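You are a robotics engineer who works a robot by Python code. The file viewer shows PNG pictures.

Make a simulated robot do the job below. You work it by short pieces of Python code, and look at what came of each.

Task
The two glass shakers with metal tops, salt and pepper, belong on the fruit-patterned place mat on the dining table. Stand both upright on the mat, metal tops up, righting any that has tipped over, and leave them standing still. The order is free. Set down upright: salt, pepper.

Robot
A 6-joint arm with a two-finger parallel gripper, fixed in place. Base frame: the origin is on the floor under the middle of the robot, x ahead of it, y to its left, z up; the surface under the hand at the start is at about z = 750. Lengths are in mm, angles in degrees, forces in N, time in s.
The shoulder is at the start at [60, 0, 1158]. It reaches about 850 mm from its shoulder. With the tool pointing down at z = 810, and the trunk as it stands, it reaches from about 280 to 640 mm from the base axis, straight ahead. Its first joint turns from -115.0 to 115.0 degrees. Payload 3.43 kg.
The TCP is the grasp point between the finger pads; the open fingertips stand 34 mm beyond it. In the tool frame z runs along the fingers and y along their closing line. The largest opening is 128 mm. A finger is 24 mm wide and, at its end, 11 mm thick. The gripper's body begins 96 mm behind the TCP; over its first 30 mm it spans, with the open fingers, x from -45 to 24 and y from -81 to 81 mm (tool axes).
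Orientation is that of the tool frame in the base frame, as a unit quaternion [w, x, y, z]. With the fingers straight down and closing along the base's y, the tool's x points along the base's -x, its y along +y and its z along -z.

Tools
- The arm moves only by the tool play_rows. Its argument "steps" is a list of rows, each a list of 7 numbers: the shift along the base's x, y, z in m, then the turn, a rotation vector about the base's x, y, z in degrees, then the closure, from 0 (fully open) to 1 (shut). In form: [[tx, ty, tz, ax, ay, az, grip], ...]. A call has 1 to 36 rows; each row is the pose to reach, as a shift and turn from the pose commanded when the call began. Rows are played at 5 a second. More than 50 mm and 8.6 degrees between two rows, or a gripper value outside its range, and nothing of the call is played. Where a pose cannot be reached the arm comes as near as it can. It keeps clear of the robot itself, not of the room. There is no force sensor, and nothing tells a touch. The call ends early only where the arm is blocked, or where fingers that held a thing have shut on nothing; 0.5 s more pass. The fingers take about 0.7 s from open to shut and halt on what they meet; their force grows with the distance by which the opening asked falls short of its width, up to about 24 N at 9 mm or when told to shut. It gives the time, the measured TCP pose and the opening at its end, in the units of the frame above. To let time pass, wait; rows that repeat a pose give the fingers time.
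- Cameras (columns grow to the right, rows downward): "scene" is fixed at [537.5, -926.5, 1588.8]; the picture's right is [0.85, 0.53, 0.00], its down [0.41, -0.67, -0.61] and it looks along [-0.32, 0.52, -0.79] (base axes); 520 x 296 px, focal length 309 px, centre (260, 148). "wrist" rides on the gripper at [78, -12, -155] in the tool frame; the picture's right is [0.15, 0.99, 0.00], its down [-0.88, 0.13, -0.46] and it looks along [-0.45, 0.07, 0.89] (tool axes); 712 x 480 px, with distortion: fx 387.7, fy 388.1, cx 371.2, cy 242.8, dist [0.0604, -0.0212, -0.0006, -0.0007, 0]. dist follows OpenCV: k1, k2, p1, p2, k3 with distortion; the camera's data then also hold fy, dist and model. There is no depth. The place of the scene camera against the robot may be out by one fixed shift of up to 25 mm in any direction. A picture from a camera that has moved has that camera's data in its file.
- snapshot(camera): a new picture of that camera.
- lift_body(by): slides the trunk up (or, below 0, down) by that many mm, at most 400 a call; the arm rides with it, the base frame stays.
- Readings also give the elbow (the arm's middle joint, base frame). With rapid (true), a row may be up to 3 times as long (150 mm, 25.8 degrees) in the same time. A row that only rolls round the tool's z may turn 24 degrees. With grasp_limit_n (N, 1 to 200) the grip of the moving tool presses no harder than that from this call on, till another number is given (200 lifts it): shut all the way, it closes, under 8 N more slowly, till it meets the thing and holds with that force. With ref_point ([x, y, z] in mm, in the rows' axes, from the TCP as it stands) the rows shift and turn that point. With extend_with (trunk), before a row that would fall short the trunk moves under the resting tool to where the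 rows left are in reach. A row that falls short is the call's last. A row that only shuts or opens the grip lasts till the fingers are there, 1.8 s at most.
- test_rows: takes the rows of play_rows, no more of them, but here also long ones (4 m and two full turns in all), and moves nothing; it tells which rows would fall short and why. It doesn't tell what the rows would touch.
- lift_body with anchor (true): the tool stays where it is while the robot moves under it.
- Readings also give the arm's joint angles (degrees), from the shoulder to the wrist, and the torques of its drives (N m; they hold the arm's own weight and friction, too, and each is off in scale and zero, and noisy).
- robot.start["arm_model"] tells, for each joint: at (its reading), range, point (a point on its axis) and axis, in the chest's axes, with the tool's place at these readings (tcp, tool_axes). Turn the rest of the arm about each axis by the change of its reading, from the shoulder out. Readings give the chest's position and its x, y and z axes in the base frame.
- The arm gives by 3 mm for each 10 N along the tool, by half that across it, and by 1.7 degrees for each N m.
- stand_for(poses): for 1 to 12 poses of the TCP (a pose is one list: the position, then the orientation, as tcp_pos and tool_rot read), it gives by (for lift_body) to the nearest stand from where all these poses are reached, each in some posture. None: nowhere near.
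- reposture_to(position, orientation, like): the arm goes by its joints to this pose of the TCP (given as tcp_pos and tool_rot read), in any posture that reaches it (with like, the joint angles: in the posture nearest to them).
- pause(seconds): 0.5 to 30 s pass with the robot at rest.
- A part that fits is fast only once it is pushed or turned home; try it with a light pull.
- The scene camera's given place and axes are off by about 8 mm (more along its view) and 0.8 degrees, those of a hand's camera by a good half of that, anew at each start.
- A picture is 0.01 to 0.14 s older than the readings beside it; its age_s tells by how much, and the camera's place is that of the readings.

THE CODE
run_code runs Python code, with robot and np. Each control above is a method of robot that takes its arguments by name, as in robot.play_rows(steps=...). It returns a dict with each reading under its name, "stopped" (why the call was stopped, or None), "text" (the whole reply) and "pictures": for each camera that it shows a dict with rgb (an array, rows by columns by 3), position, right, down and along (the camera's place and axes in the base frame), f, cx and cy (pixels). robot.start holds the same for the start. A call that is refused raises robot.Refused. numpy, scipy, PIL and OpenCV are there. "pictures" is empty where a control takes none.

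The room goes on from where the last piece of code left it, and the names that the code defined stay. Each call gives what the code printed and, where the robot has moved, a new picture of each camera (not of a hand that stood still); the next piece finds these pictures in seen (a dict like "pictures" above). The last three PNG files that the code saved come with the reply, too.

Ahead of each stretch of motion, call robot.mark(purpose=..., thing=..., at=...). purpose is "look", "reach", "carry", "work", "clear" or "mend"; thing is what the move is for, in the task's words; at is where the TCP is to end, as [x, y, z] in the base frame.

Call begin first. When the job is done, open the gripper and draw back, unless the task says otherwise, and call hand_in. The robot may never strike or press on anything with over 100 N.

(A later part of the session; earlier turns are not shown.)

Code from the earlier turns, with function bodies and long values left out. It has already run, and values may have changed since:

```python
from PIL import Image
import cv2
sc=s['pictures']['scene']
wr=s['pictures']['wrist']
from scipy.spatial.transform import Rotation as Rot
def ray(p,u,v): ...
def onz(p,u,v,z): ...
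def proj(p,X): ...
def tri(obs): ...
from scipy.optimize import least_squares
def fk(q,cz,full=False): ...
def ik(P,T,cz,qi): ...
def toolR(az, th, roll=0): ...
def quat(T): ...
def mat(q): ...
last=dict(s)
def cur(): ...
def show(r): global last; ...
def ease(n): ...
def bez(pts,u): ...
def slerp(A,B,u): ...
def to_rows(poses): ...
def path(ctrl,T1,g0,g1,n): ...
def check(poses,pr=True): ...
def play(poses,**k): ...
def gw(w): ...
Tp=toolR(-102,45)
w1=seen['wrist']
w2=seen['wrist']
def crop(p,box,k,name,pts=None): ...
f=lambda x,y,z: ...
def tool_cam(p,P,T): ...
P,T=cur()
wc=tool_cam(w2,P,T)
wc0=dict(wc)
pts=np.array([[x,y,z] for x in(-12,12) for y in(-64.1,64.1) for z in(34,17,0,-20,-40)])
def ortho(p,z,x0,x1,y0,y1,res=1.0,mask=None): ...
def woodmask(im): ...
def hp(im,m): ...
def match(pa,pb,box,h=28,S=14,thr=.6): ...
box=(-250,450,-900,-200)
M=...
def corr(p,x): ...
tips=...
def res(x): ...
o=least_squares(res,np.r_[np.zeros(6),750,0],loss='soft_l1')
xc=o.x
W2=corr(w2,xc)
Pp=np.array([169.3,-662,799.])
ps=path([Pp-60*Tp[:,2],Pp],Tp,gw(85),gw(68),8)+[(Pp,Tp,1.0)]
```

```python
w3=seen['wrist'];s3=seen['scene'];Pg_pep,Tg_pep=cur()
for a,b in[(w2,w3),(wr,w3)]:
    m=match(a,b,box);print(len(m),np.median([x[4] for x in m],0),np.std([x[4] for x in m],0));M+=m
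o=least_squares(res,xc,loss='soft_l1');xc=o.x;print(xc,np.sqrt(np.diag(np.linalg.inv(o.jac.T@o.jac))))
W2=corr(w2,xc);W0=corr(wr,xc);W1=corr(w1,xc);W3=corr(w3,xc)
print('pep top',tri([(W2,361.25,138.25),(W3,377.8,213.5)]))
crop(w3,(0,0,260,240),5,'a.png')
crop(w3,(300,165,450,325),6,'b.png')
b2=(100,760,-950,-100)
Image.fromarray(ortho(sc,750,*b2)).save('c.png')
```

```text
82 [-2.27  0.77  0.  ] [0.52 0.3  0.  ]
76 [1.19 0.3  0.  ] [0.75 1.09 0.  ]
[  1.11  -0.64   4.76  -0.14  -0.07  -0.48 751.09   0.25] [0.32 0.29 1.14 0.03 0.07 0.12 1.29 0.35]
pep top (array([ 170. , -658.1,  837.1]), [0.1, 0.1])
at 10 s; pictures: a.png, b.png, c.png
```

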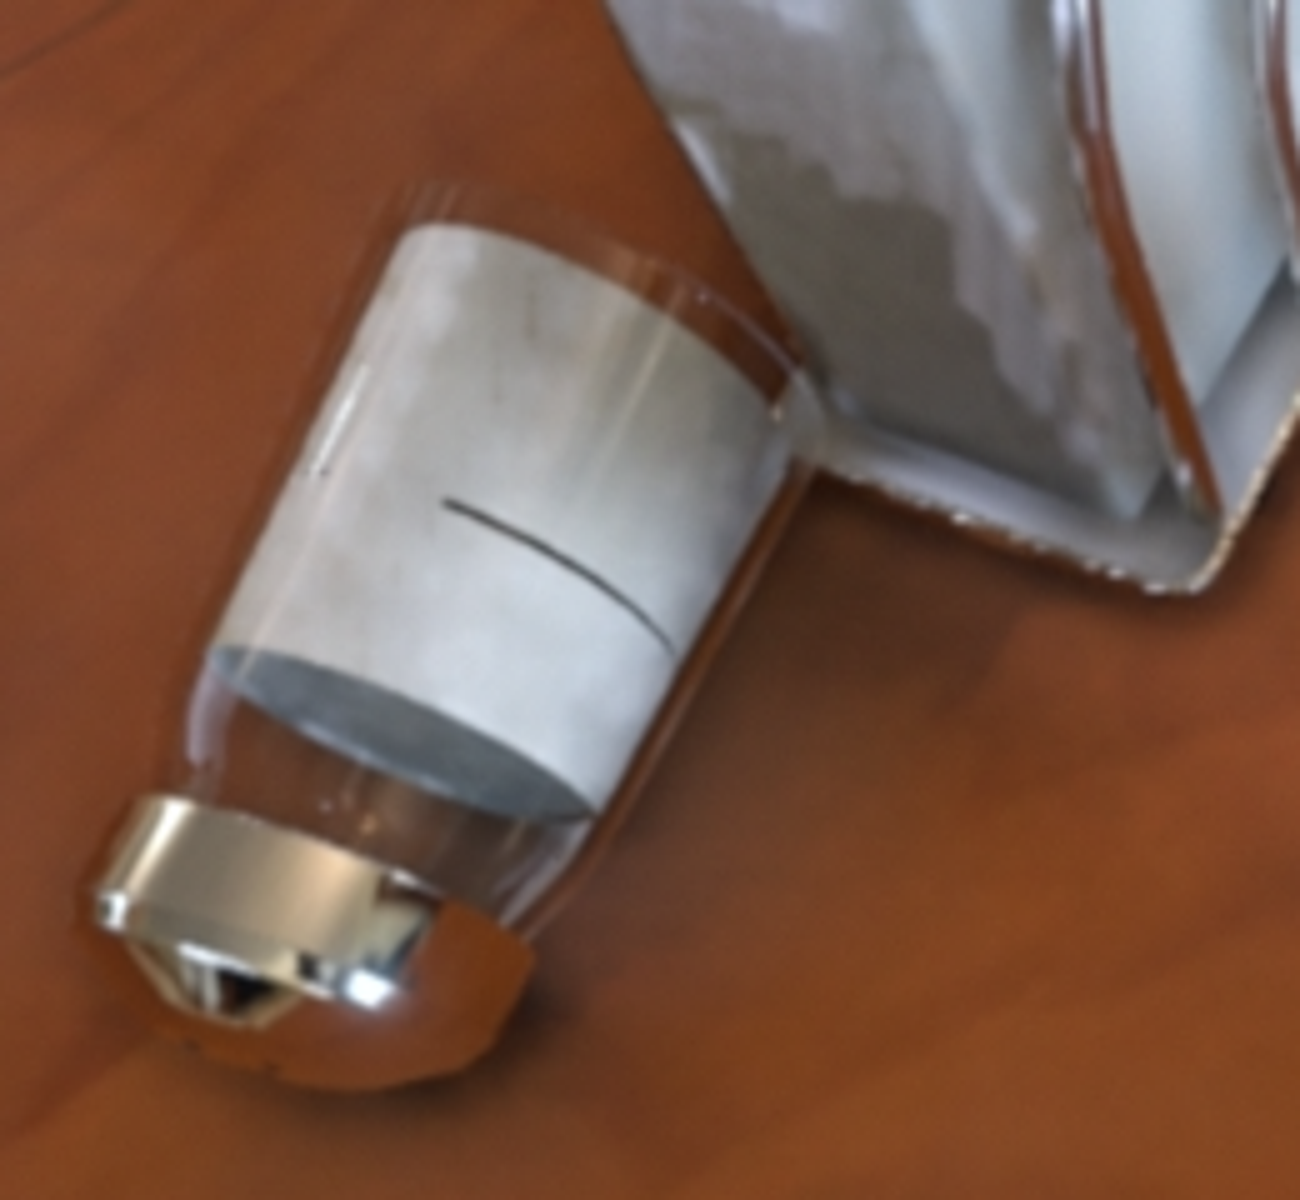

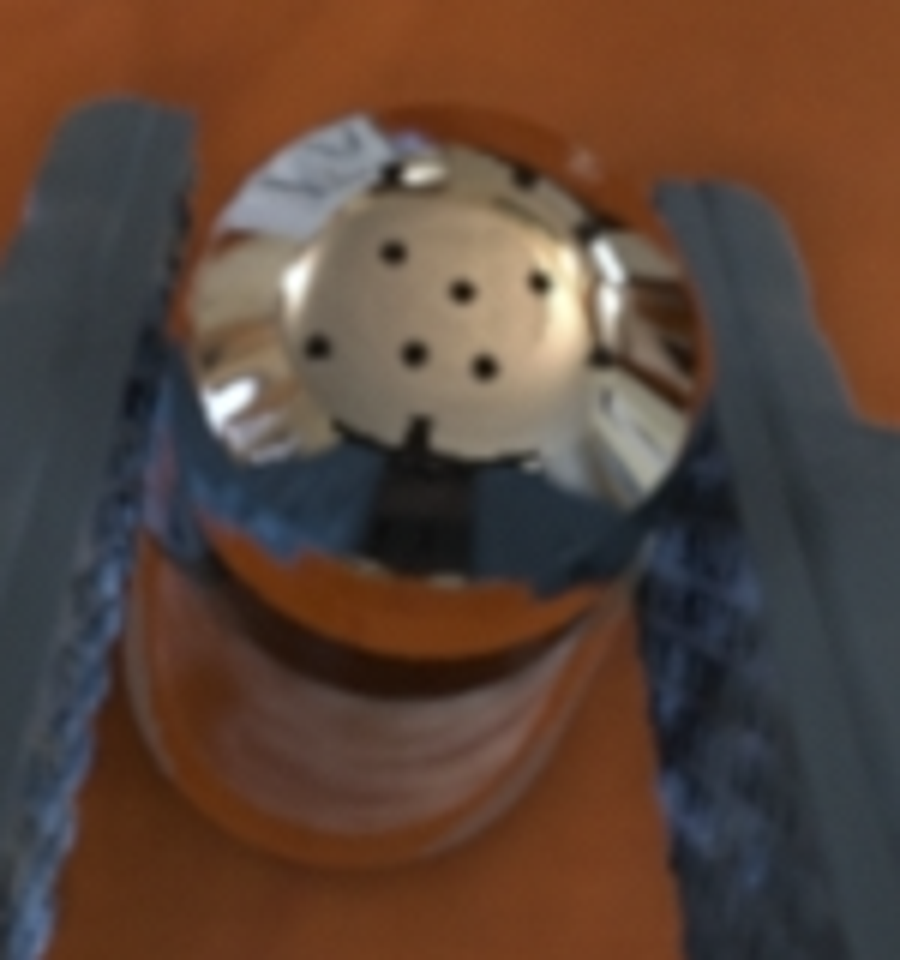

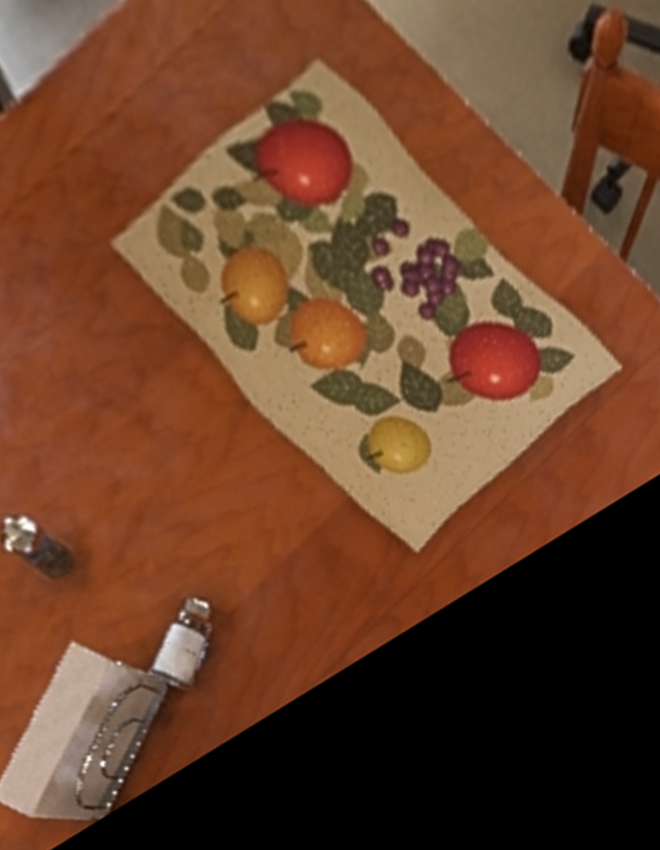

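```python
A2=lambda x,y:(W2,110+x/6,y/6);A3=lambda x,y:(W3,x/5,y/5)
print('scratch',tri([A2(383,446),A3(444,501)]))
print('fill top c',tri([A2(340,640),A3(404,732)]))
print('nap corner',tri([A2(950,545),A3(1200,588)]))
top_pts=[A3(*p) for p in[(214,655),(260,648),(330,660),(400,686),(480,726),(550,772),(596,812),(530,815),(460,793),(380,760),(300,722),(240,685)]]+[A2(*p) for p in[(208,575),(250,560),(320,580),(390,620),(450,670),(473,706),(420,720),(350,698),(280,660),(225,612)]]
bot_pts=[A3(*p) for p in[(402,238),(450,223),(520,238),(600,275),(680,322),(750,385)]]+[A2(*p) for p in[(330,236),(375,223),(440,241),(500,274),(560,322),(605,372)]]
def axis(az,el): az,el=np.radians([az,el]);return np.array([np.cos(el)*np.cos(az),np.cos(el)*np.sin(az),np.sin(el)])
def circ(c,a,r_,n=360):
    u=np.cross(a,[0,0,1.] if abs(a[2])<.9 else [1.,0,0]);u/=np.linalg.norm(u);v=np.cross(a,u);t=np.linspace(0,2*np.pi,n,endpoint=False)
    return c+r_*(np.outer(np.cos(t),u)+np.outer(np.sin(t),v))
def dpoly(uv,p):
    a=uv;b=np.roll(uv,1,0);t=np.clip(((p-a)*(b-a)).sum(1)/((b-a)**2).sum(1),0,1)
    return np.linalg.norm(a+t[:,None]*(b-a)-p,axis=1).min()
def rs(x):
    a=axis(x[3],x[4]);ct=circ(x[:3],a,x[5]);cb=circ(x[:3]-x[7]*a,a,x[6])
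    return [dpoly(proj(p,ct),np.array([u,v])) for p,u,v in top_pts]+[dpoly(proj(p,cb),np.array([u,v])) for p,u,v in bot_pts]+[(x[4]+3)/2]
o=least_squares(rs,[307,-731,770,70,-3,17,19,50]);xs=o.x;print(xs,np.abs(o.fun).max())
a=axis(xs[3],xs[4]);cb=xs[:3]-xs[7]*a;print('fill bottom',cb)
pts=np.vstack([circ(xs[:3],a,xs[5],60),circ(cb,a,xs[6],60),circ(cb-6*a,a,21.5,60),circ(cb+59*a,a,16.8,60),circ(cb+71*a,a,16.8,60),[cb+80*a]])
crop(W3,(0,0,260,240),5,'a.png',pts);crop(W2,(110,0,330,170),6,'b.png',pts)
pp=np.vstack([circ(np.array([169.8,-659.5,z]),np.array([0,0,1.]),r_,60) for z,r_ in[(752,21.5),(816,16.8),(828,16.8)]])
crop(W3,(300,165,450,325),6,'c.png',pp)
```

```text
scratch (array([ 297.9, -749.6,  778.9]), [0.1, 0.1])
fill top c (array([ 307.6, -732.5,  764.5]), [0.1, 0.1])
nap corner (array([ 235.3, -769.6,  735.7]), [0.3, 0.3])
[ 308.74 -733.98  761.25   70.05   -3.77   16.2    18.61   48.07] 1.2115323853160458
fill bottom [ 292.37 -779.06  764.41]
at 10 s; pictures: a.png, b.png, c.png
```

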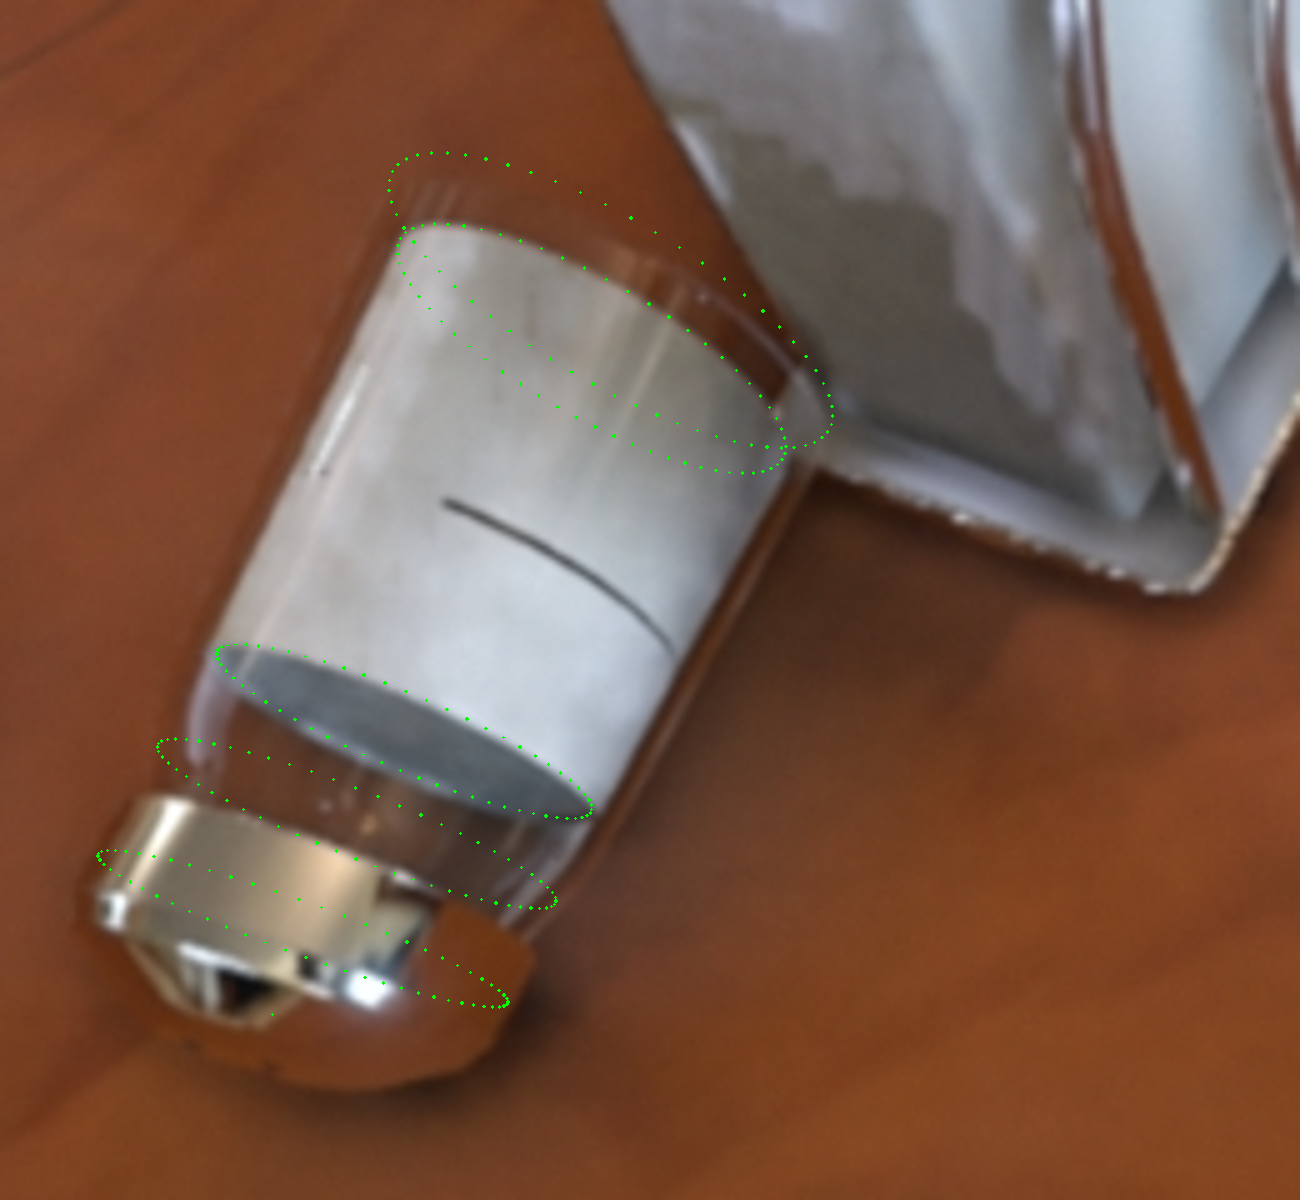

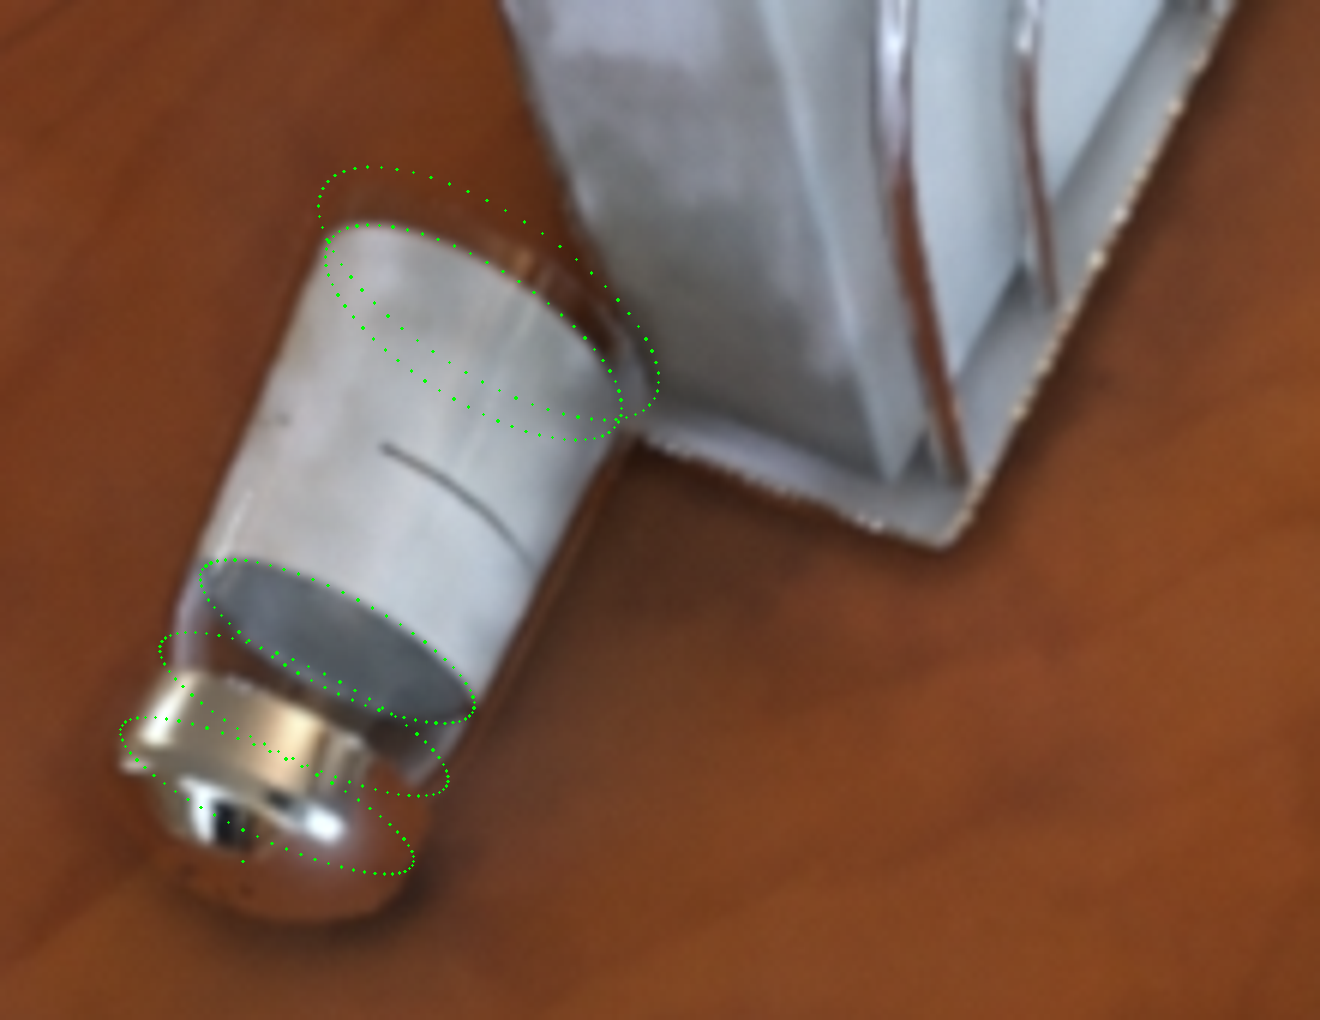

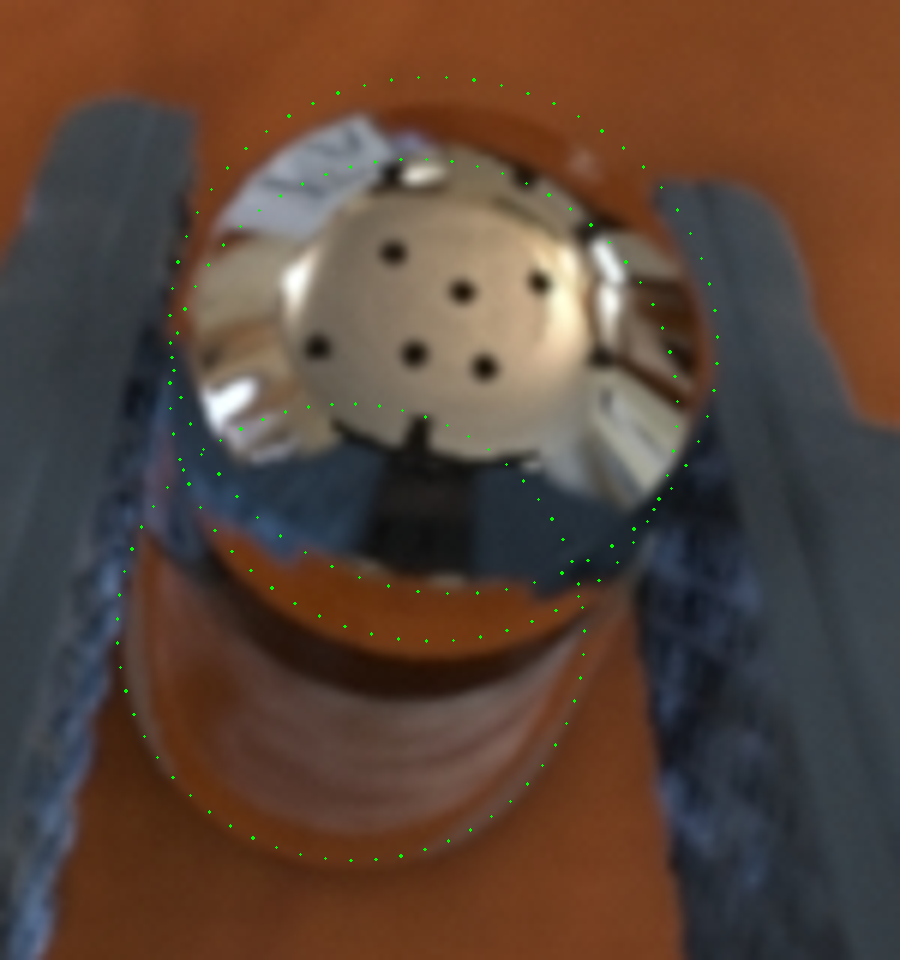

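```python
def arc(ctrl,n,prof=None):
    us=np.linspace(0,1,400);C=np.array([bez(ctrl,u) for u in us]);L=np.r_[0,np.cumsum(np.linalg.norm(np.diff(C,axis=0),axis=1))]
    e=ease(n) if prof is None else prof
    return [bez(ctrl,np.interp(x*L[-1],L,us)) for x in e],e
from scipy.special import betainc
def soft(n,a=2,b=2.8): return betainc(a,b,np.arange(1,n+1)/n)
P0,T0=cur()
P1=np.array([455,-325,P0[2]+1.0]);T1=Rot.from_euler('z',10,degrees=True).as_matrix()@T0
pp,e=arc([P0,P0+[0,0,95],P0+[0,10,80],P1+[0,0,80],P1+[0,0,95],P1],21,soft(21))
ps=[(p,slerp(T0,T1,np.clip((u-.05)/.88,0,1)),1.0) for p,u in zip(pp,e)]
t=check(ps)
if 'every row is in reach' in t:
    robot.mark(purpose='carry',thing='pepper shaker',at=P1.tolist())
    r=play(ps)
```

```text
[ 170. -661.  805.] [  73.   46.    0.   78.  -57.   25. -104.] 0.0
[ 170. -660.  822.] [  73.   44.    0.   78.  -53.   26. -108.] 0.0
[ 175. -653.  845.] [  72.   41.    0.   79.  -50.   27. -112.] 0.0
[ 192. -632.  863.] [  70.   37.    0.   83.  -50.   29. -110.] 0.0
[ 215. -604.  871.] [  66.   33.    0.   88.  -53.   30. -105.] 0.0
[ 241. -573.  875.] [  62.   29.    0.   93.  -56.   31. -100.] 0.0
[ 269. -540.  878.] [ 57.  26.   0.  98. -59.  34. -94.] 0.0
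[ 297. -507.  879.] [ 52.  24.   0. 101. -60.  36. -89.] 0.0
[ 325. -475.  879.] [ 46.  23.   0. 103. -61.  39. -85.] 0.0
[ 352. -443.  878.] [ 41.  22.   0. 104. -61.  42. -82.] 0.0
[ 378. -414.  876.] [ 35.  22.   0. 104. -60.  45. -79.] 0.0
[ 401. -387.  873.] [ 31.  23.   0. 104. -60.  48. -76.] 0.0
[ 421. -364.  868.] [ 27.  24.   0. 103. -59.  50. -74.] 0.0
[ 438. -344.  860.] [ 23.  26.   0. 102. -59.  51. -72.] 0.0
[ 450. -331.  846.] [ 21.  28.   0. 102. -60.  52. -69.] 0.0
[ 454. -326.  830.] [ 20.  30.   0. 102. -61.  51. -66.] 0.0
[ 455. -325.  817.] [ 20.  31.   0. 102. -62.  50. -64.] 0.0
[ 455. -325.  808.] [ 20.  33.   0. 103. -63.  50. -62.] 0.0
[ 455. -325.  802.] [ 20.  33.   0. 103. -64.  49. -61.] 0.0
[ 455. -325.  800.] [ 20.  33.   0. 103. -64.  49. -61.] 0.0
[ 455. -325.  800.] [ 20.  33.   0. 103. -64.  49. -61.] 0.0
max step 43.50098929758415 0.9272289630377548
every row is in reach
{'stopped': 'stopped in row 6: the held thing left the tool; the commanded pose is now the measured one', 't': 12.2, 'tcp_pos': [226.9, -593.5, 872.5], 'tool_rot': [-0.295, -0.593, 0.707, -0.248], 'gripper_width': 0.0, 'joint angles': [64.7, 31.4, 0.0, 90.2, -54.4, 30.4, -103.1], 'joint torques': [-1.46, -13.53, 0.1, -6.98, -0.32, 0.0, -0.23], 'chest position': [0.3, -0.0, 941.9]}
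at 12 s; pictures: scene, wrist
```

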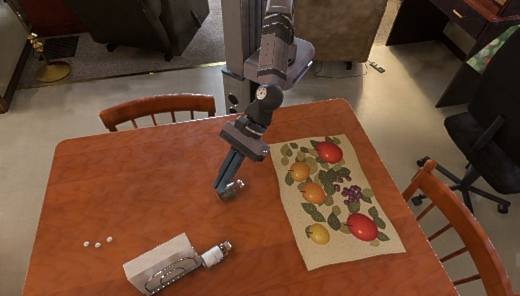

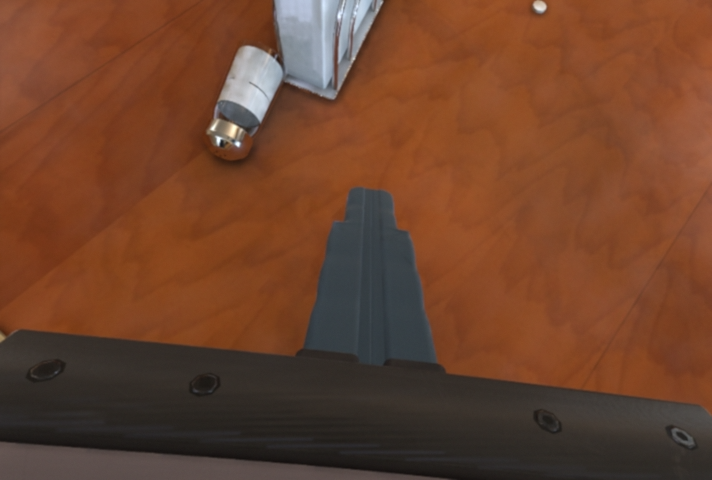

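```python
w4=seen['wrist'];s4=seen['scene']
print(r['text']);print(list(r['pictures']))
s4b=robot.snapshot(camera='scene')['pictures']['scene']
ims=[s4,s4b]
if 'scene' in r['pictures']: ims=[r['pictures']['scene']]+ims
Image.fromarray(np.hstack([np.array(Image.fromarray(p['rgb']).crop((195,155,265,275)).resize((560,960),Image.BICUBIC)) for p in ims])).save('a.png')
crop(s3,(160,160,240,240),10,'b.png')
crop(w4,(190,20,350,175),6,'c.png')
```

```text
t: 12.2
tcp_pos: [226.9, -593.5, 872.5]
tool_rot: [-0.295, -0.593, 0.707, -0.248]
gripper_width: 0.0
joint angles: [64.7, 31.4, 0.0, 90.2, -54.4, 30.4, -103.1]
joint torques: [-1.46, -13.53, 0.1, -6.98, -0.32, 0.0, -0.23]
elbow: [138.2, -168.7, 1175.8]
joints allow a turn about the tool's z of: [270.0, -70.0]
trunk travel left (down, up): [-623.0, 367.0]
chest position: [0.3, -0.0, 941.9]
chest axes: [[1.0, 0.0, 0.0001], [0.0, 1.0, 0.0001], [-0.0001, -0.0001, 1.0]]
stopped in row 6: the held thing left the tool; the commanded pose is now the measured one
[]
at 12 s; pictures: a.png, b.png, c.png
```

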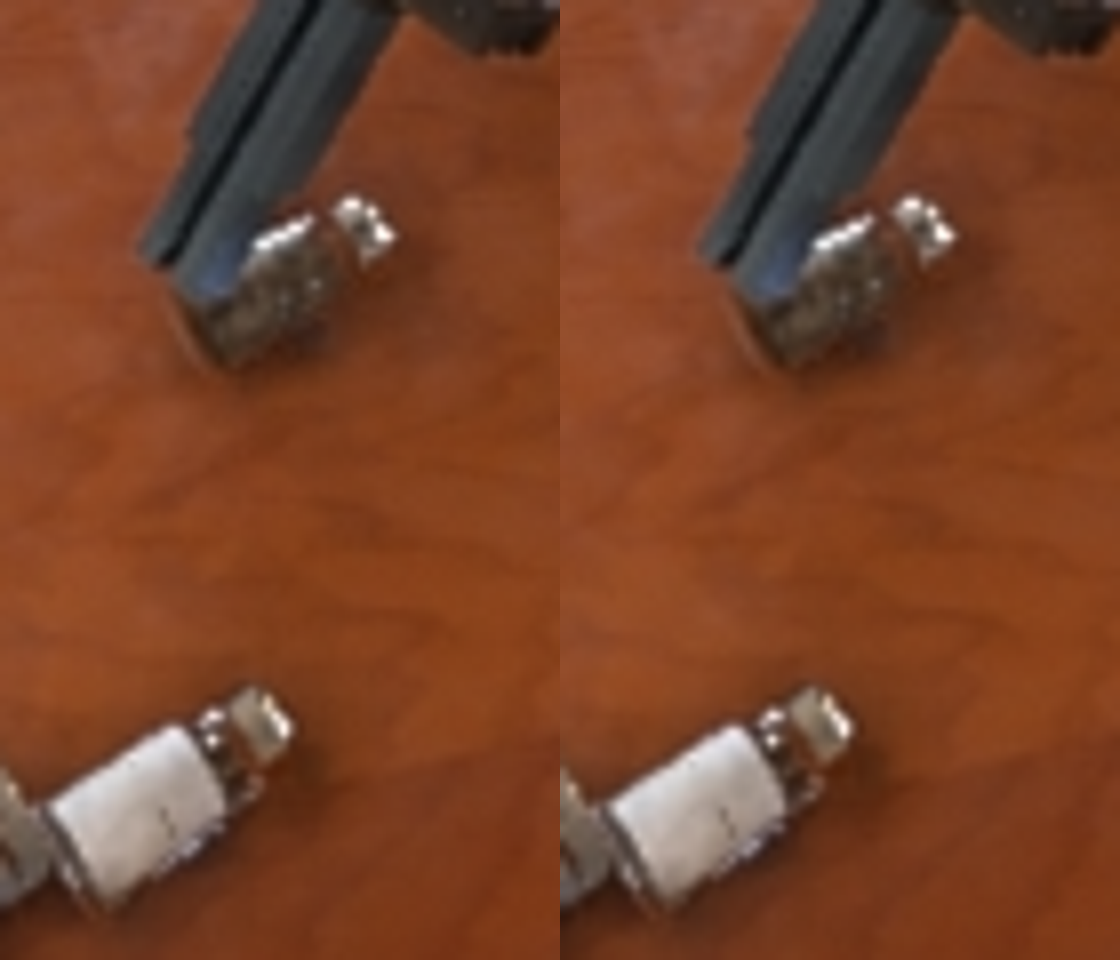

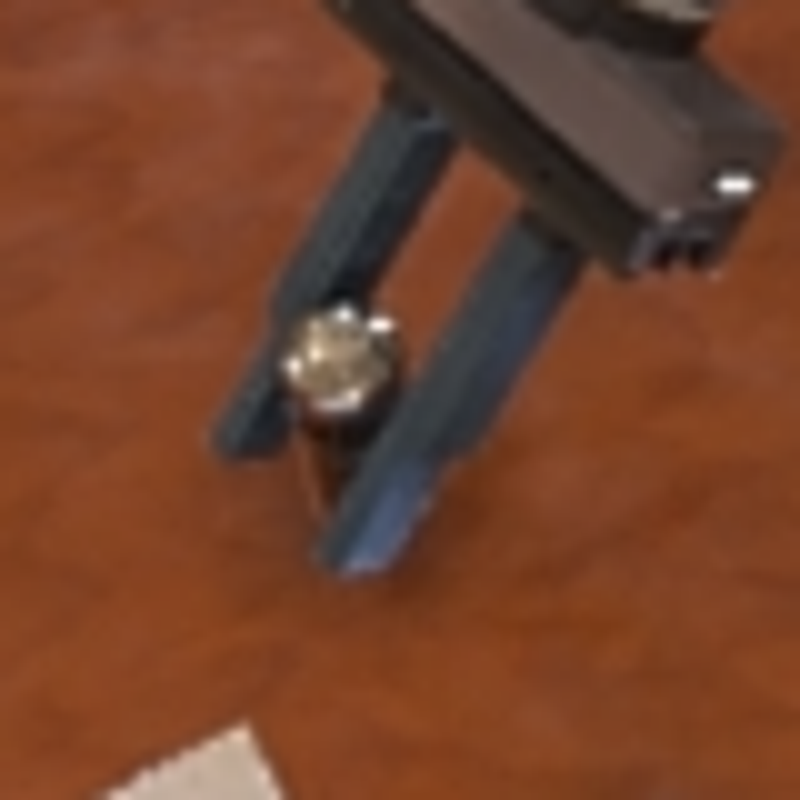

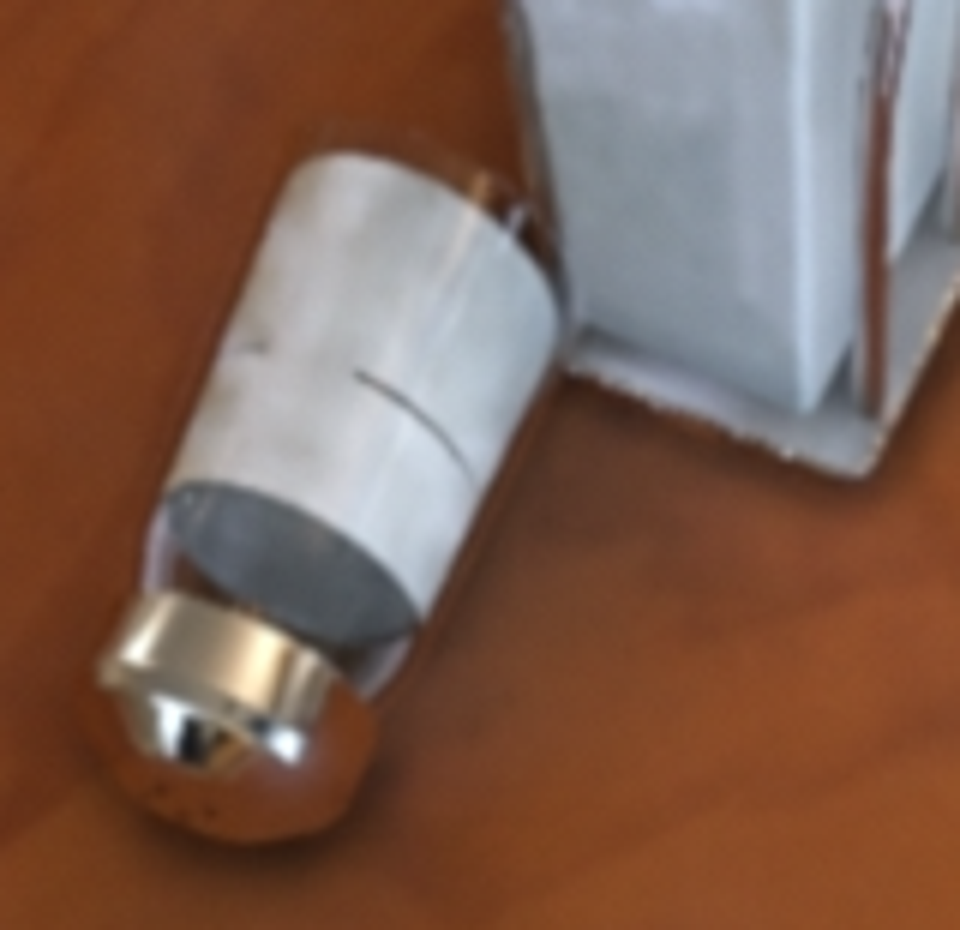

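```python
for a_,b_ in[(w2,w4),(w3,w4),(wr,w4)]:
    m=match(a_,b_,box);print(len(m),np.median([x[4] for x in m],0),np.std([x[4] for x in m],0));M+=m
def nrm(p,uv):
    K=np.array([[p['f'],0,p['cx']],[0,p['fy'],p['cy']],[0,0,1]])
    n=cv2.undistortPoints(np.array(uv,float).reshape(-1,1,2),K,np.array(p['dist'],float))[:,0]
    return np.c_[n,np.ones(len(n))]
def hit(p,n,z):
    d=n@np.stack([p['right'],p['down'],p['along']]);return p['position']+d*((z-p['position'][2])/d[:,2])[:,None]
feat=[[(w2,110+383/6,446/6),(w3,444/5,501/5),(w4,190+356/6,20+373/6)],[(w2,110+948/6,547/6),(w3,1198/5,590/5),(w4,190+862/6,20+478/6)]]
def BA(pics):
    G={}
    for pa,ua,pb,ub,_ in M: G.setdefault((id(pa),id(pb)),[pa,pb,[],[]]);G[id(pa),id(pb)][2].append(ua);G[id(pa),id(pb)][3].append(ub)
    G=[(pa,pb,nrm(pa,ua),nrm(pb,ub)) for pa,pb,ua,ub in G.values()]
    def cams(x): return {id(p):corr(p,x[:6]+x[8+6*i:14+6*i]) for i,p in enumerate(pics)}
    def f(x):
        C=cams(x);r=[x[:3]/3.5,x[3:6]/.35,[x[7]/.7],x[8:]/np.tile([.8,.8,.8,.2,.2,.2],len(pics))]
        for pa,pb,na,nb in G: r.append(((hit(C[id(pa)],na,x[6])-hit(C[id(pb)],nb,x[6]))[:,:2]/.5).ravel())
        c=corr(wc,x)
        for X,uv in tips:
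            X=np.array(X,float);X[1]+=np.sign(X[1])*x[7];r.append((proj(c,X)[0]-uv)/1.5)
        return np.concatenate(r)
    o=least_squares(f,np.r_[np.zeros(6),750,0,np.zeros(6*len(pics))],loss='soft_l1')
    print(o.x[:8],np.sqrt(np.diag(np.linalg.inv(o.jac.T@o.jac)))[:8],np.median(abs(o.fun)));print(o.x[8:].reshape(-1,6))
    return cams(o.x),o.x
pics=[wr,w1,w2,w3,w4];C,xb=BA(pics)
for f_ in feat: print(tri([(C[id(p)],u,v) for p,u,v in f_]))
g=lambda x,y,z:onz(s4,195+x/8,155+y/8,z)
print('salt',g(68,868,771),g(282,712,767));pb,pt=g(200,335,771),g(385,212,767);print('pep',pb,pt,np.degrees(np.arctan2(*(pt-pb)[1::-1])))
A4=lambda x,y:(C[id(w4)],190+x/6,20+y/6)
rep=lambda L:[(C[id(w2)] if p is W2 else C[id(w3)],u,v) for p,u,v in L]
top_pts=rep(top_pts)+[A4(*p) for p in[(167,505),(215,481),(290,494),(360,535),(405,585),(420,622),(370,642),(290,620),(215,580),(178,540)]]
bot_pts=rep(bot_pts)+[A4(*p) for p in[(297,165),(345,150),(420,168),(480,205),(530,255),(557,308)]]
o=least_squares(rs,xs);xs=o.x;print(xs,np.abs(o.fun).max())
a=axis(xs[3],xs[4]);print('salt base',xs[:3]-(xs[7]+4.5)*a)
Image.fromarray(ortho(s4,769,170,370,-820,-510,.3)).save('a.png')
```

```text
137 [-0.7   0.22  0.  ] [0.33 0.23 0.  ]
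93 [ 1.57 -0.69  0.  ] [0.46 0.34 0.  ]
131 [2.9 0.1 0. ] [0.97 1.   0.  ]
[  0.91  -1.09   3.67  -0.26  -0.05  -0.1  749.49   0.48] [0.45 0.48 1.67 0.11 0.1  0.16 1.62 0.49] 0.14750776782216235
[[-0.34 -0.26  0.55 -0.03 -0.06  0.01]
 [ 0.81  0.42 -0.57  0.04  0.01  0.07]
 [ 0.37 -0.38 -0.51 -0.07  0.05 -0.04]
 [-0.85 -0.21  0.26 -0.03 -0.03 -0.05]
 [ 0.29  0.36  0.35  0.05  0.08 -0.08]]
(array([ 295.1, -745.9,  785.2]), [0.2, 0.1, 0.1])
(array([ 232.7, -757.5,  752.5]), [0.2, 0.4, 0.2])
salt [ 277.78 -784.76  771.  ] [ 306.02 -704.85  767.  ]
pep [ 198.55 -604.29  771.  ] [ 226.07 -521.41  767.  ] 71.63113304202453
[ 305.84 -730.82  768.21   69.6    -3.45   15.89   18.34   46.69] 1.7494660519905543
salt base [ 288.03 -778.71  771.29]
at 12 s; pictures: a.png
```

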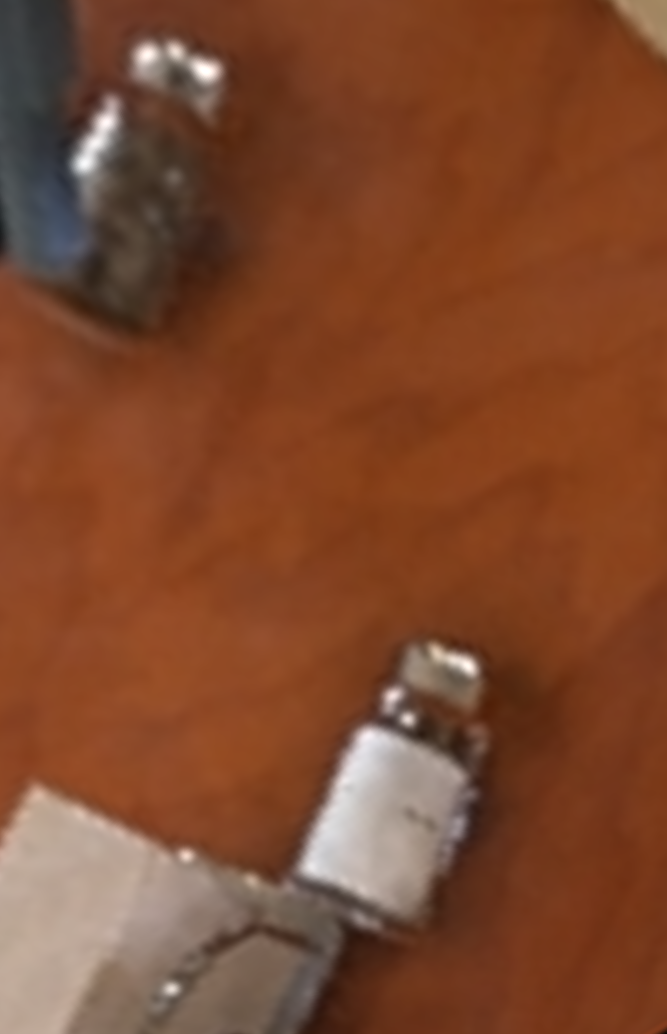

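```python
ZT=749.5
def lying_grasp(base,az,th,s_tip=27,clear=4.5,daz=0,roll=0):
    h=axis(az,0);T=toolR(az-180+daz,th,roll)
    tip=np.array(base,float)+s_tip*h;tip[2]=ZT+clear+12*np.sin(np.radians(th))
    return tip-34*T[:,2],T
Pg,Tg=lying_grasp([207,-598,771],69,60)
pre=Pg-65*Tg[:,2]+[0,0,18]
print(Pg,pre,ik(Pg,Tg,942,last['joint angles']))
for az in(-111,-125,-140):
    for z in(810,860): print(az,z,ik(np.array([455,-325,z]),toolR(az,-33),942,[50,40,0,60,-30,90,-110]),ik(np.array([400,-385,z]),toolR(az,-28),942,[50,40,0,60,-30,90,-110]))
P0,T0=cur()
ps=path([(P0+pre)/2+[0,0,12],pre],Tg,1,gw(72),10)
ps=[(p,T,max(gw(72),1-(i+1)*.12)) for i,(p,T,g_) in enumerate(ps)]
t=check(ps)
if 'every row is in reach' in t:
    robot.mark(purpose='mend',thing='pepper shaker',at=pre.tolist())
    r=play(ps,grasp_limit_n=200)
```

```text
[ 227.23 -545.3   781.39] [ 247.4  -492.75  831.89] (array([ 54.53,  41.88,   0.  , 104.5 , -99.54,  47.06, -39.09]), np.float64(1.8845208714568754e-13))
-111 810 (array([  52.7 ,   57.49,    0.  ,   48.85,   27.63,   92.22, -125.2 ]), np.float64(2.695044712365097e-13)) (array([  59.07,   59.82,    0.  ,   42.31,   21.81,   95.59, -129.33]), np.float64(2.456438307360592e-13))
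-111 860 (array([  52.7 ,   55.68,    0.  ,   42.8 ,   28.  ,   99.17, -121.52]), np.float64(2.0676637102135417e-12)) (array([  59.07,   59.4 ,    0.  ,   33.69,   22.39,  103.97, -125.88]), np.float64(2.479649018496115e-13))
-125 810 (array([  54.18,   49.29,    0.  ,   64.2 ,   31.47,   80.2 , -118.47]), np.float64(3.499667726321057e-13)) (array([  60.6 ,   52.02,    0.  ,   56.98,   25.18,   84.51, -121.05]), np.float64(2.345100556963339e-13))
-125 860 (array([  54.18,   46.36,    0.  ,   59.88,   31.03,   86.4 , -114.68]), np.float64(1.7128933071811143e-11)) (array([  60.6 ,   49.84,    0.  ,   51.49,   25.06,   91.46, -117.79]), np.float64(1.5923535627112133e-13))
-140 810 (array([  55.  ,   41.85,    0.  ,   77.78,   35.8 ,   68.08, -111.02]), np.float64(4.658980769439068e-13)) (array([  61.65,   45.  ,    0.  ,   69.87,   28.67,   73.42, -112.  ]), np.float64(5.523503537476125e-13))
-140 860 (array([  55.  ,   38.26,    0.  ,   74.12,   34.37,   74.01, -106.62]), np.float64(7.448110882812733e-13)) (array([  61.65,   42.03,    0.  ,   65.44,   27.84,   79.94, -108.4 ]), np.float64(4.428879460619787e-13))
[ 227. -591.  872.] [  64.   31.    0.   91.  -56.   31. -101.] 0.0
[ 229. -583.  871.] [ 63.  30.   0.  93. -61.  31. -95.] 0.0
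[ 231. -572.  868.] [ 61.  29.   0.  96. -67.  32. -87.] 0.0
[ 234. -558.  864.] [ 59.  29.   0. 100. -74.  34. -77.] 0.0
[ 237. -543.  858.] [ 57.  28.   0. 104. -80.  38. -68.] 0.0
[ 240. -528.  852.] [ 54.  28.   0. 107. -85.  41. -60.] 0.0
[ 243. -515.  845.] [ 52.  29.   0. 109. -88.  45. -53.] 0.0
[ 245. -503.  838.] [ 50.  30.   0. 111. -90.  48. -48.] 0.0
[ 247. -496.  834.] [ 48.  31.   0. 112. -90.  50. -45.] 0.0
[ 247. -493.  832.] [ 48.  31.   0. 112. -91.  51. -44.] 0.0
max step 16.560569852894535 2.7105475907042687
every row is in reach
{'stopped': None, 't': 14.7, 'tcp_pos': [247.6, -491.5, 833.6], 'tool_rot': [-0.413, -0.49, 0.714, -0.282], 'gripper_width': 72.0, 'joint angles': [47.4, 30.9, 0.0, 112.2, -90.5, 51.0, -44.0], 'joint torques': [-1.28, -12.13, 0.26, -4.72, -0.53, 0.88, -0.24], 'chest position': [0.4, 0.1, 941.9]}
at 15 s; pictures: scene, wrist
```

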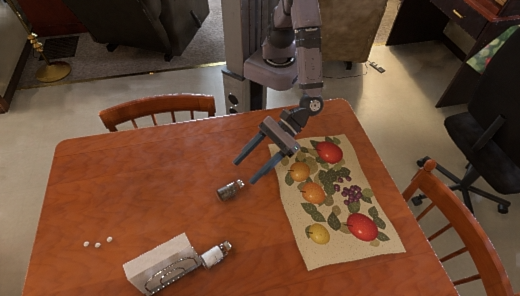

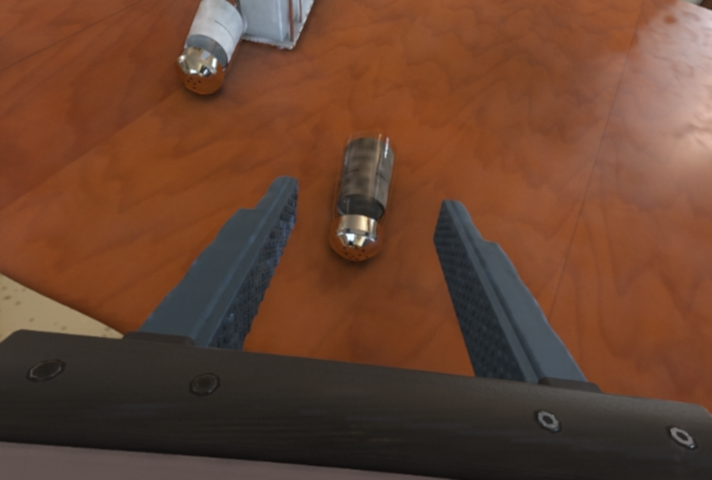

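```python
w5=seen['wrist'];s5=seen['scene']
for a_,b_ in[(w2,w5),(w4,w5),(wr,w5),(w1,w5)]:
    m=match(a_,b_,box);print(len(m));M+=m
pics=[wr,w1,w2,w3,w4,w5];C,xb=BA(pics);W5=C[id(w5)]
print(tri([(C[id(p)],u,v) for p,u,v in feat[1]]+[(W5,292.5,49)]))
prof=[(0,21),(4.5,18.3),(51.2,15.9),(66.5,16.2),(78,16.2)]
def model(base,a,n=48): return np.vstack([circ(np.array(base)+h*a,a,r_,n) for h,r_ in prof]+[[np.array(base)+87*a]])
crop(W5,(305,120,425,275),7,'a.png',model([207,-598,771],axis(69,-3.2)))
crop(W5,(305,120,425,275),7,'b.png')
crop(W5,(160,0,270,110),7,'c.png',model([288,-778.7,771.3],axis(69.6,-3.4)))
```

```text
118
166
121
33
[  1.02  -1.28   3.71  -0.32  -0.08  -0.03 749.26   0.46] [0.41 0.43 1.48 0.09 0.08 0.13 1.26 0.45] 0.16107526376265469
[[-0.55 -0.32  0.71 -0.02 -0.05  0.02]
 [ 0.74  0.66 -0.29  0.08  0.02  0.07]
 [ 0.56 -0.53 -0.4  -0.06  0.03 -0.04]
 [-0.86 -0.28  0.39 -0.03 -0.02 -0.04]
 [ 0.3   0.16  0.4   0.06  0.08 -0.07]
 [ 0.23  0.27 -0.57 -0.1   0.02  0.02]]
(array([ 232.5, -758. ,  751.8]), [0.1, 0.5, 0.2, 0.3])
at 15 s; pictures: a.png, b.png, c.png
```

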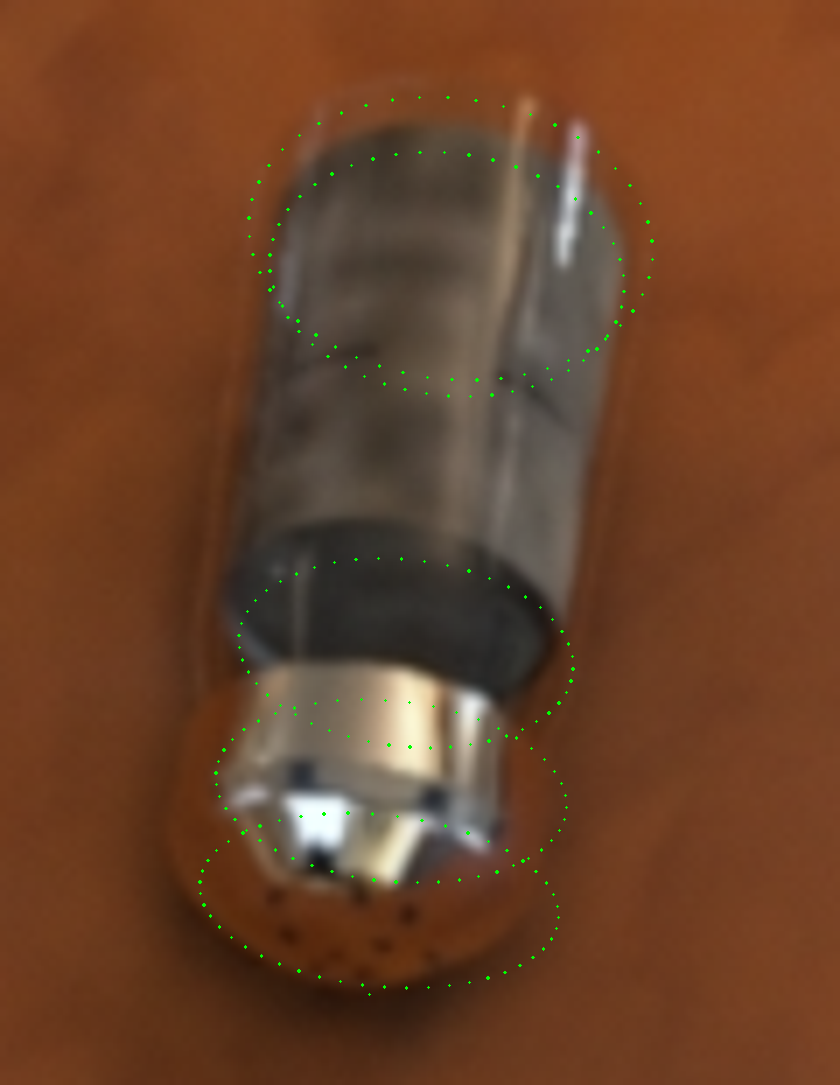

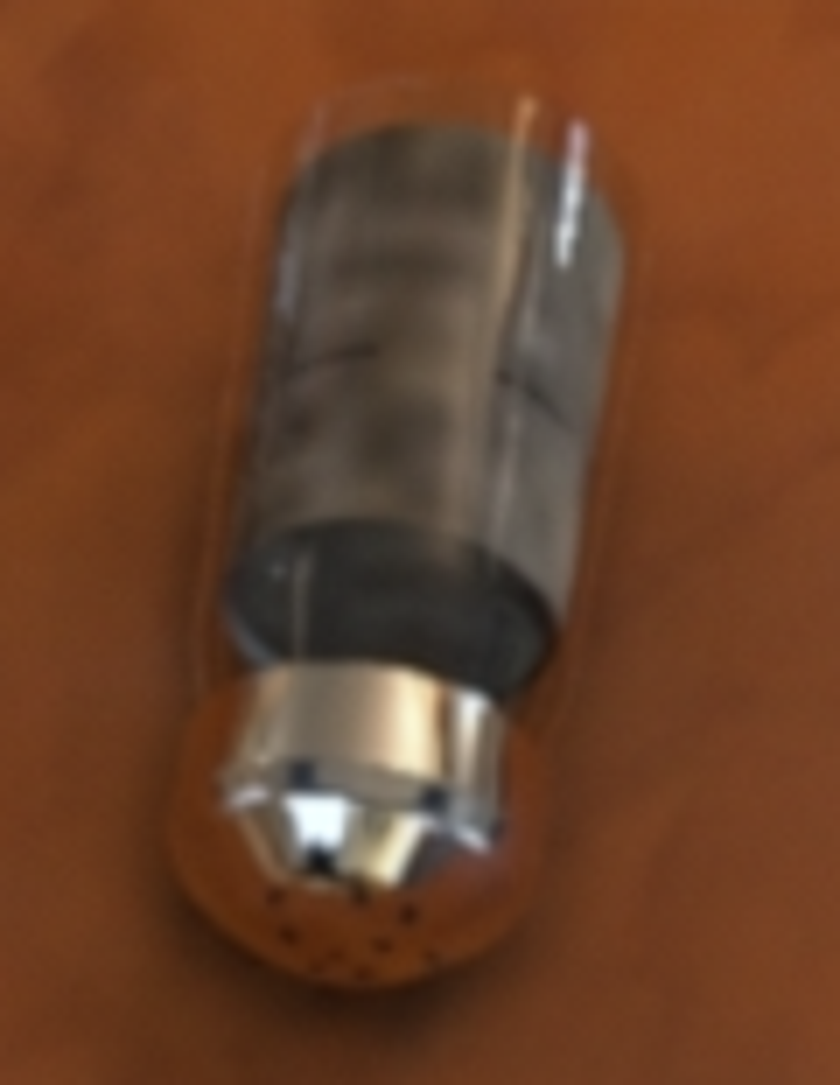

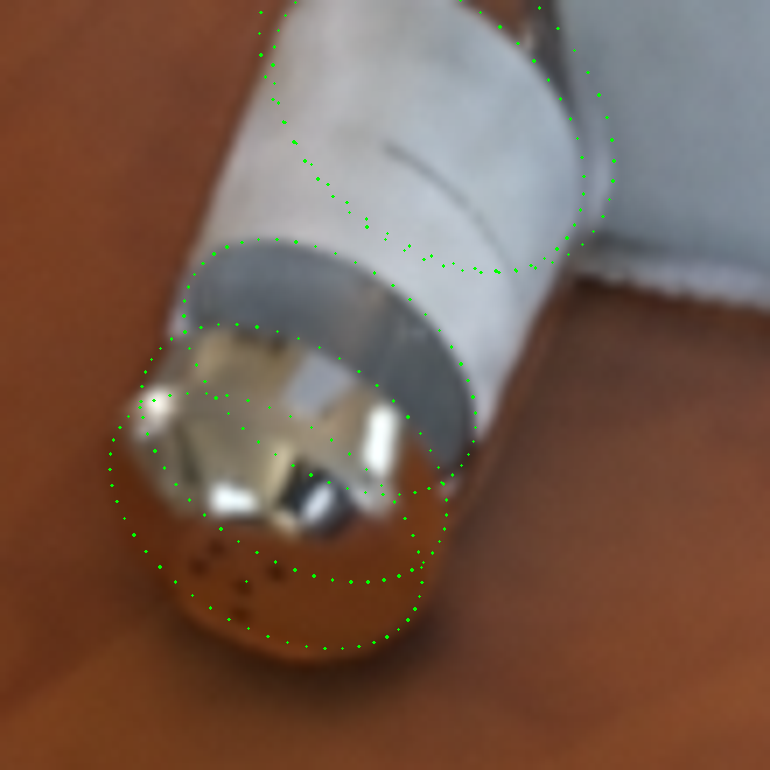

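```python
prof=[(0,21),(4.5,18.3),(51.2,15.9),(66.5,17),(78,17)]
def fit(p,org,k,tp,bp,x0,fixz=None):
    uv=lambda L:[np.array([org[0]+x/k,org[1]+y/k]) for x,y in L]
    def f(x):
        a=axis(x[3],x[4]);ct=proj(p,circ(x[:3]+51.2*a,a,15.9));cb=proj(p,circ(x[:3]+4.5*a,a,18.3))
        r=[dpoly(ct,u) for u in uv(tp)]+[dpoly(cb,u) for u in uv(bp)]
        if fixz is not None: r+=[(x[2]-fixz)*2,(x[4]+3.3)*2]
        return r
    o=least_squares(f,x0);print(o.x,np.abs(o.fun).max());return o.x
xp=fit(W5,(305,120),7,[(226,595),(262,545),(320,521),(385,517),(450,534),(515,575),(556,632),(540,672)],[(287,205),(325,150),(380,127),(440,122),(500,134),(590,190),(622,245)],[206,-601,771,67,-3.3],771)
Pg,Tg=lying_grasp(xp[:3],xp[3],60,s_tip=24,clear=4.5)
print(Pg)
P0,T0=cur()
ps=[(bez([P0,Pg-30*Tg[:,2]+[0,0,10],Pg],u),slerp(T0,Tg,u),gw(72)+(gw(60)-gw(72))*u) for u in soft(8,2,2.4)]+[(Pg,Tg,1.0)]
robot.mark(purpose='mend',thing='pepper shaker',at=Pg.tolist())
r=play(ps)
```

```text
[ 205.09 -601.55  770.92   66.26   -3.23] 0.7429827038709049
[ 226.6  -552.63  781.39]
{'stopped': None, 't': 17.4, 'tcp_pos': [226.2, -553.0, 780.9], 'tool_rot': [-0.417, -0.476, 0.724, -0.276], 'gripper_width': 39.4, 'joint angles': [54.5, 43.8, 0.0, 100.8, -95.7, 48.2, -41.6], 'joint torques': [-1.32, -13.72, -0.17, -5.03, -0.58, 1.03, -0.24], 'chest position': [0.4, 0.1, 941.9]}
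at 17 s; pictures: scene, wrist
```

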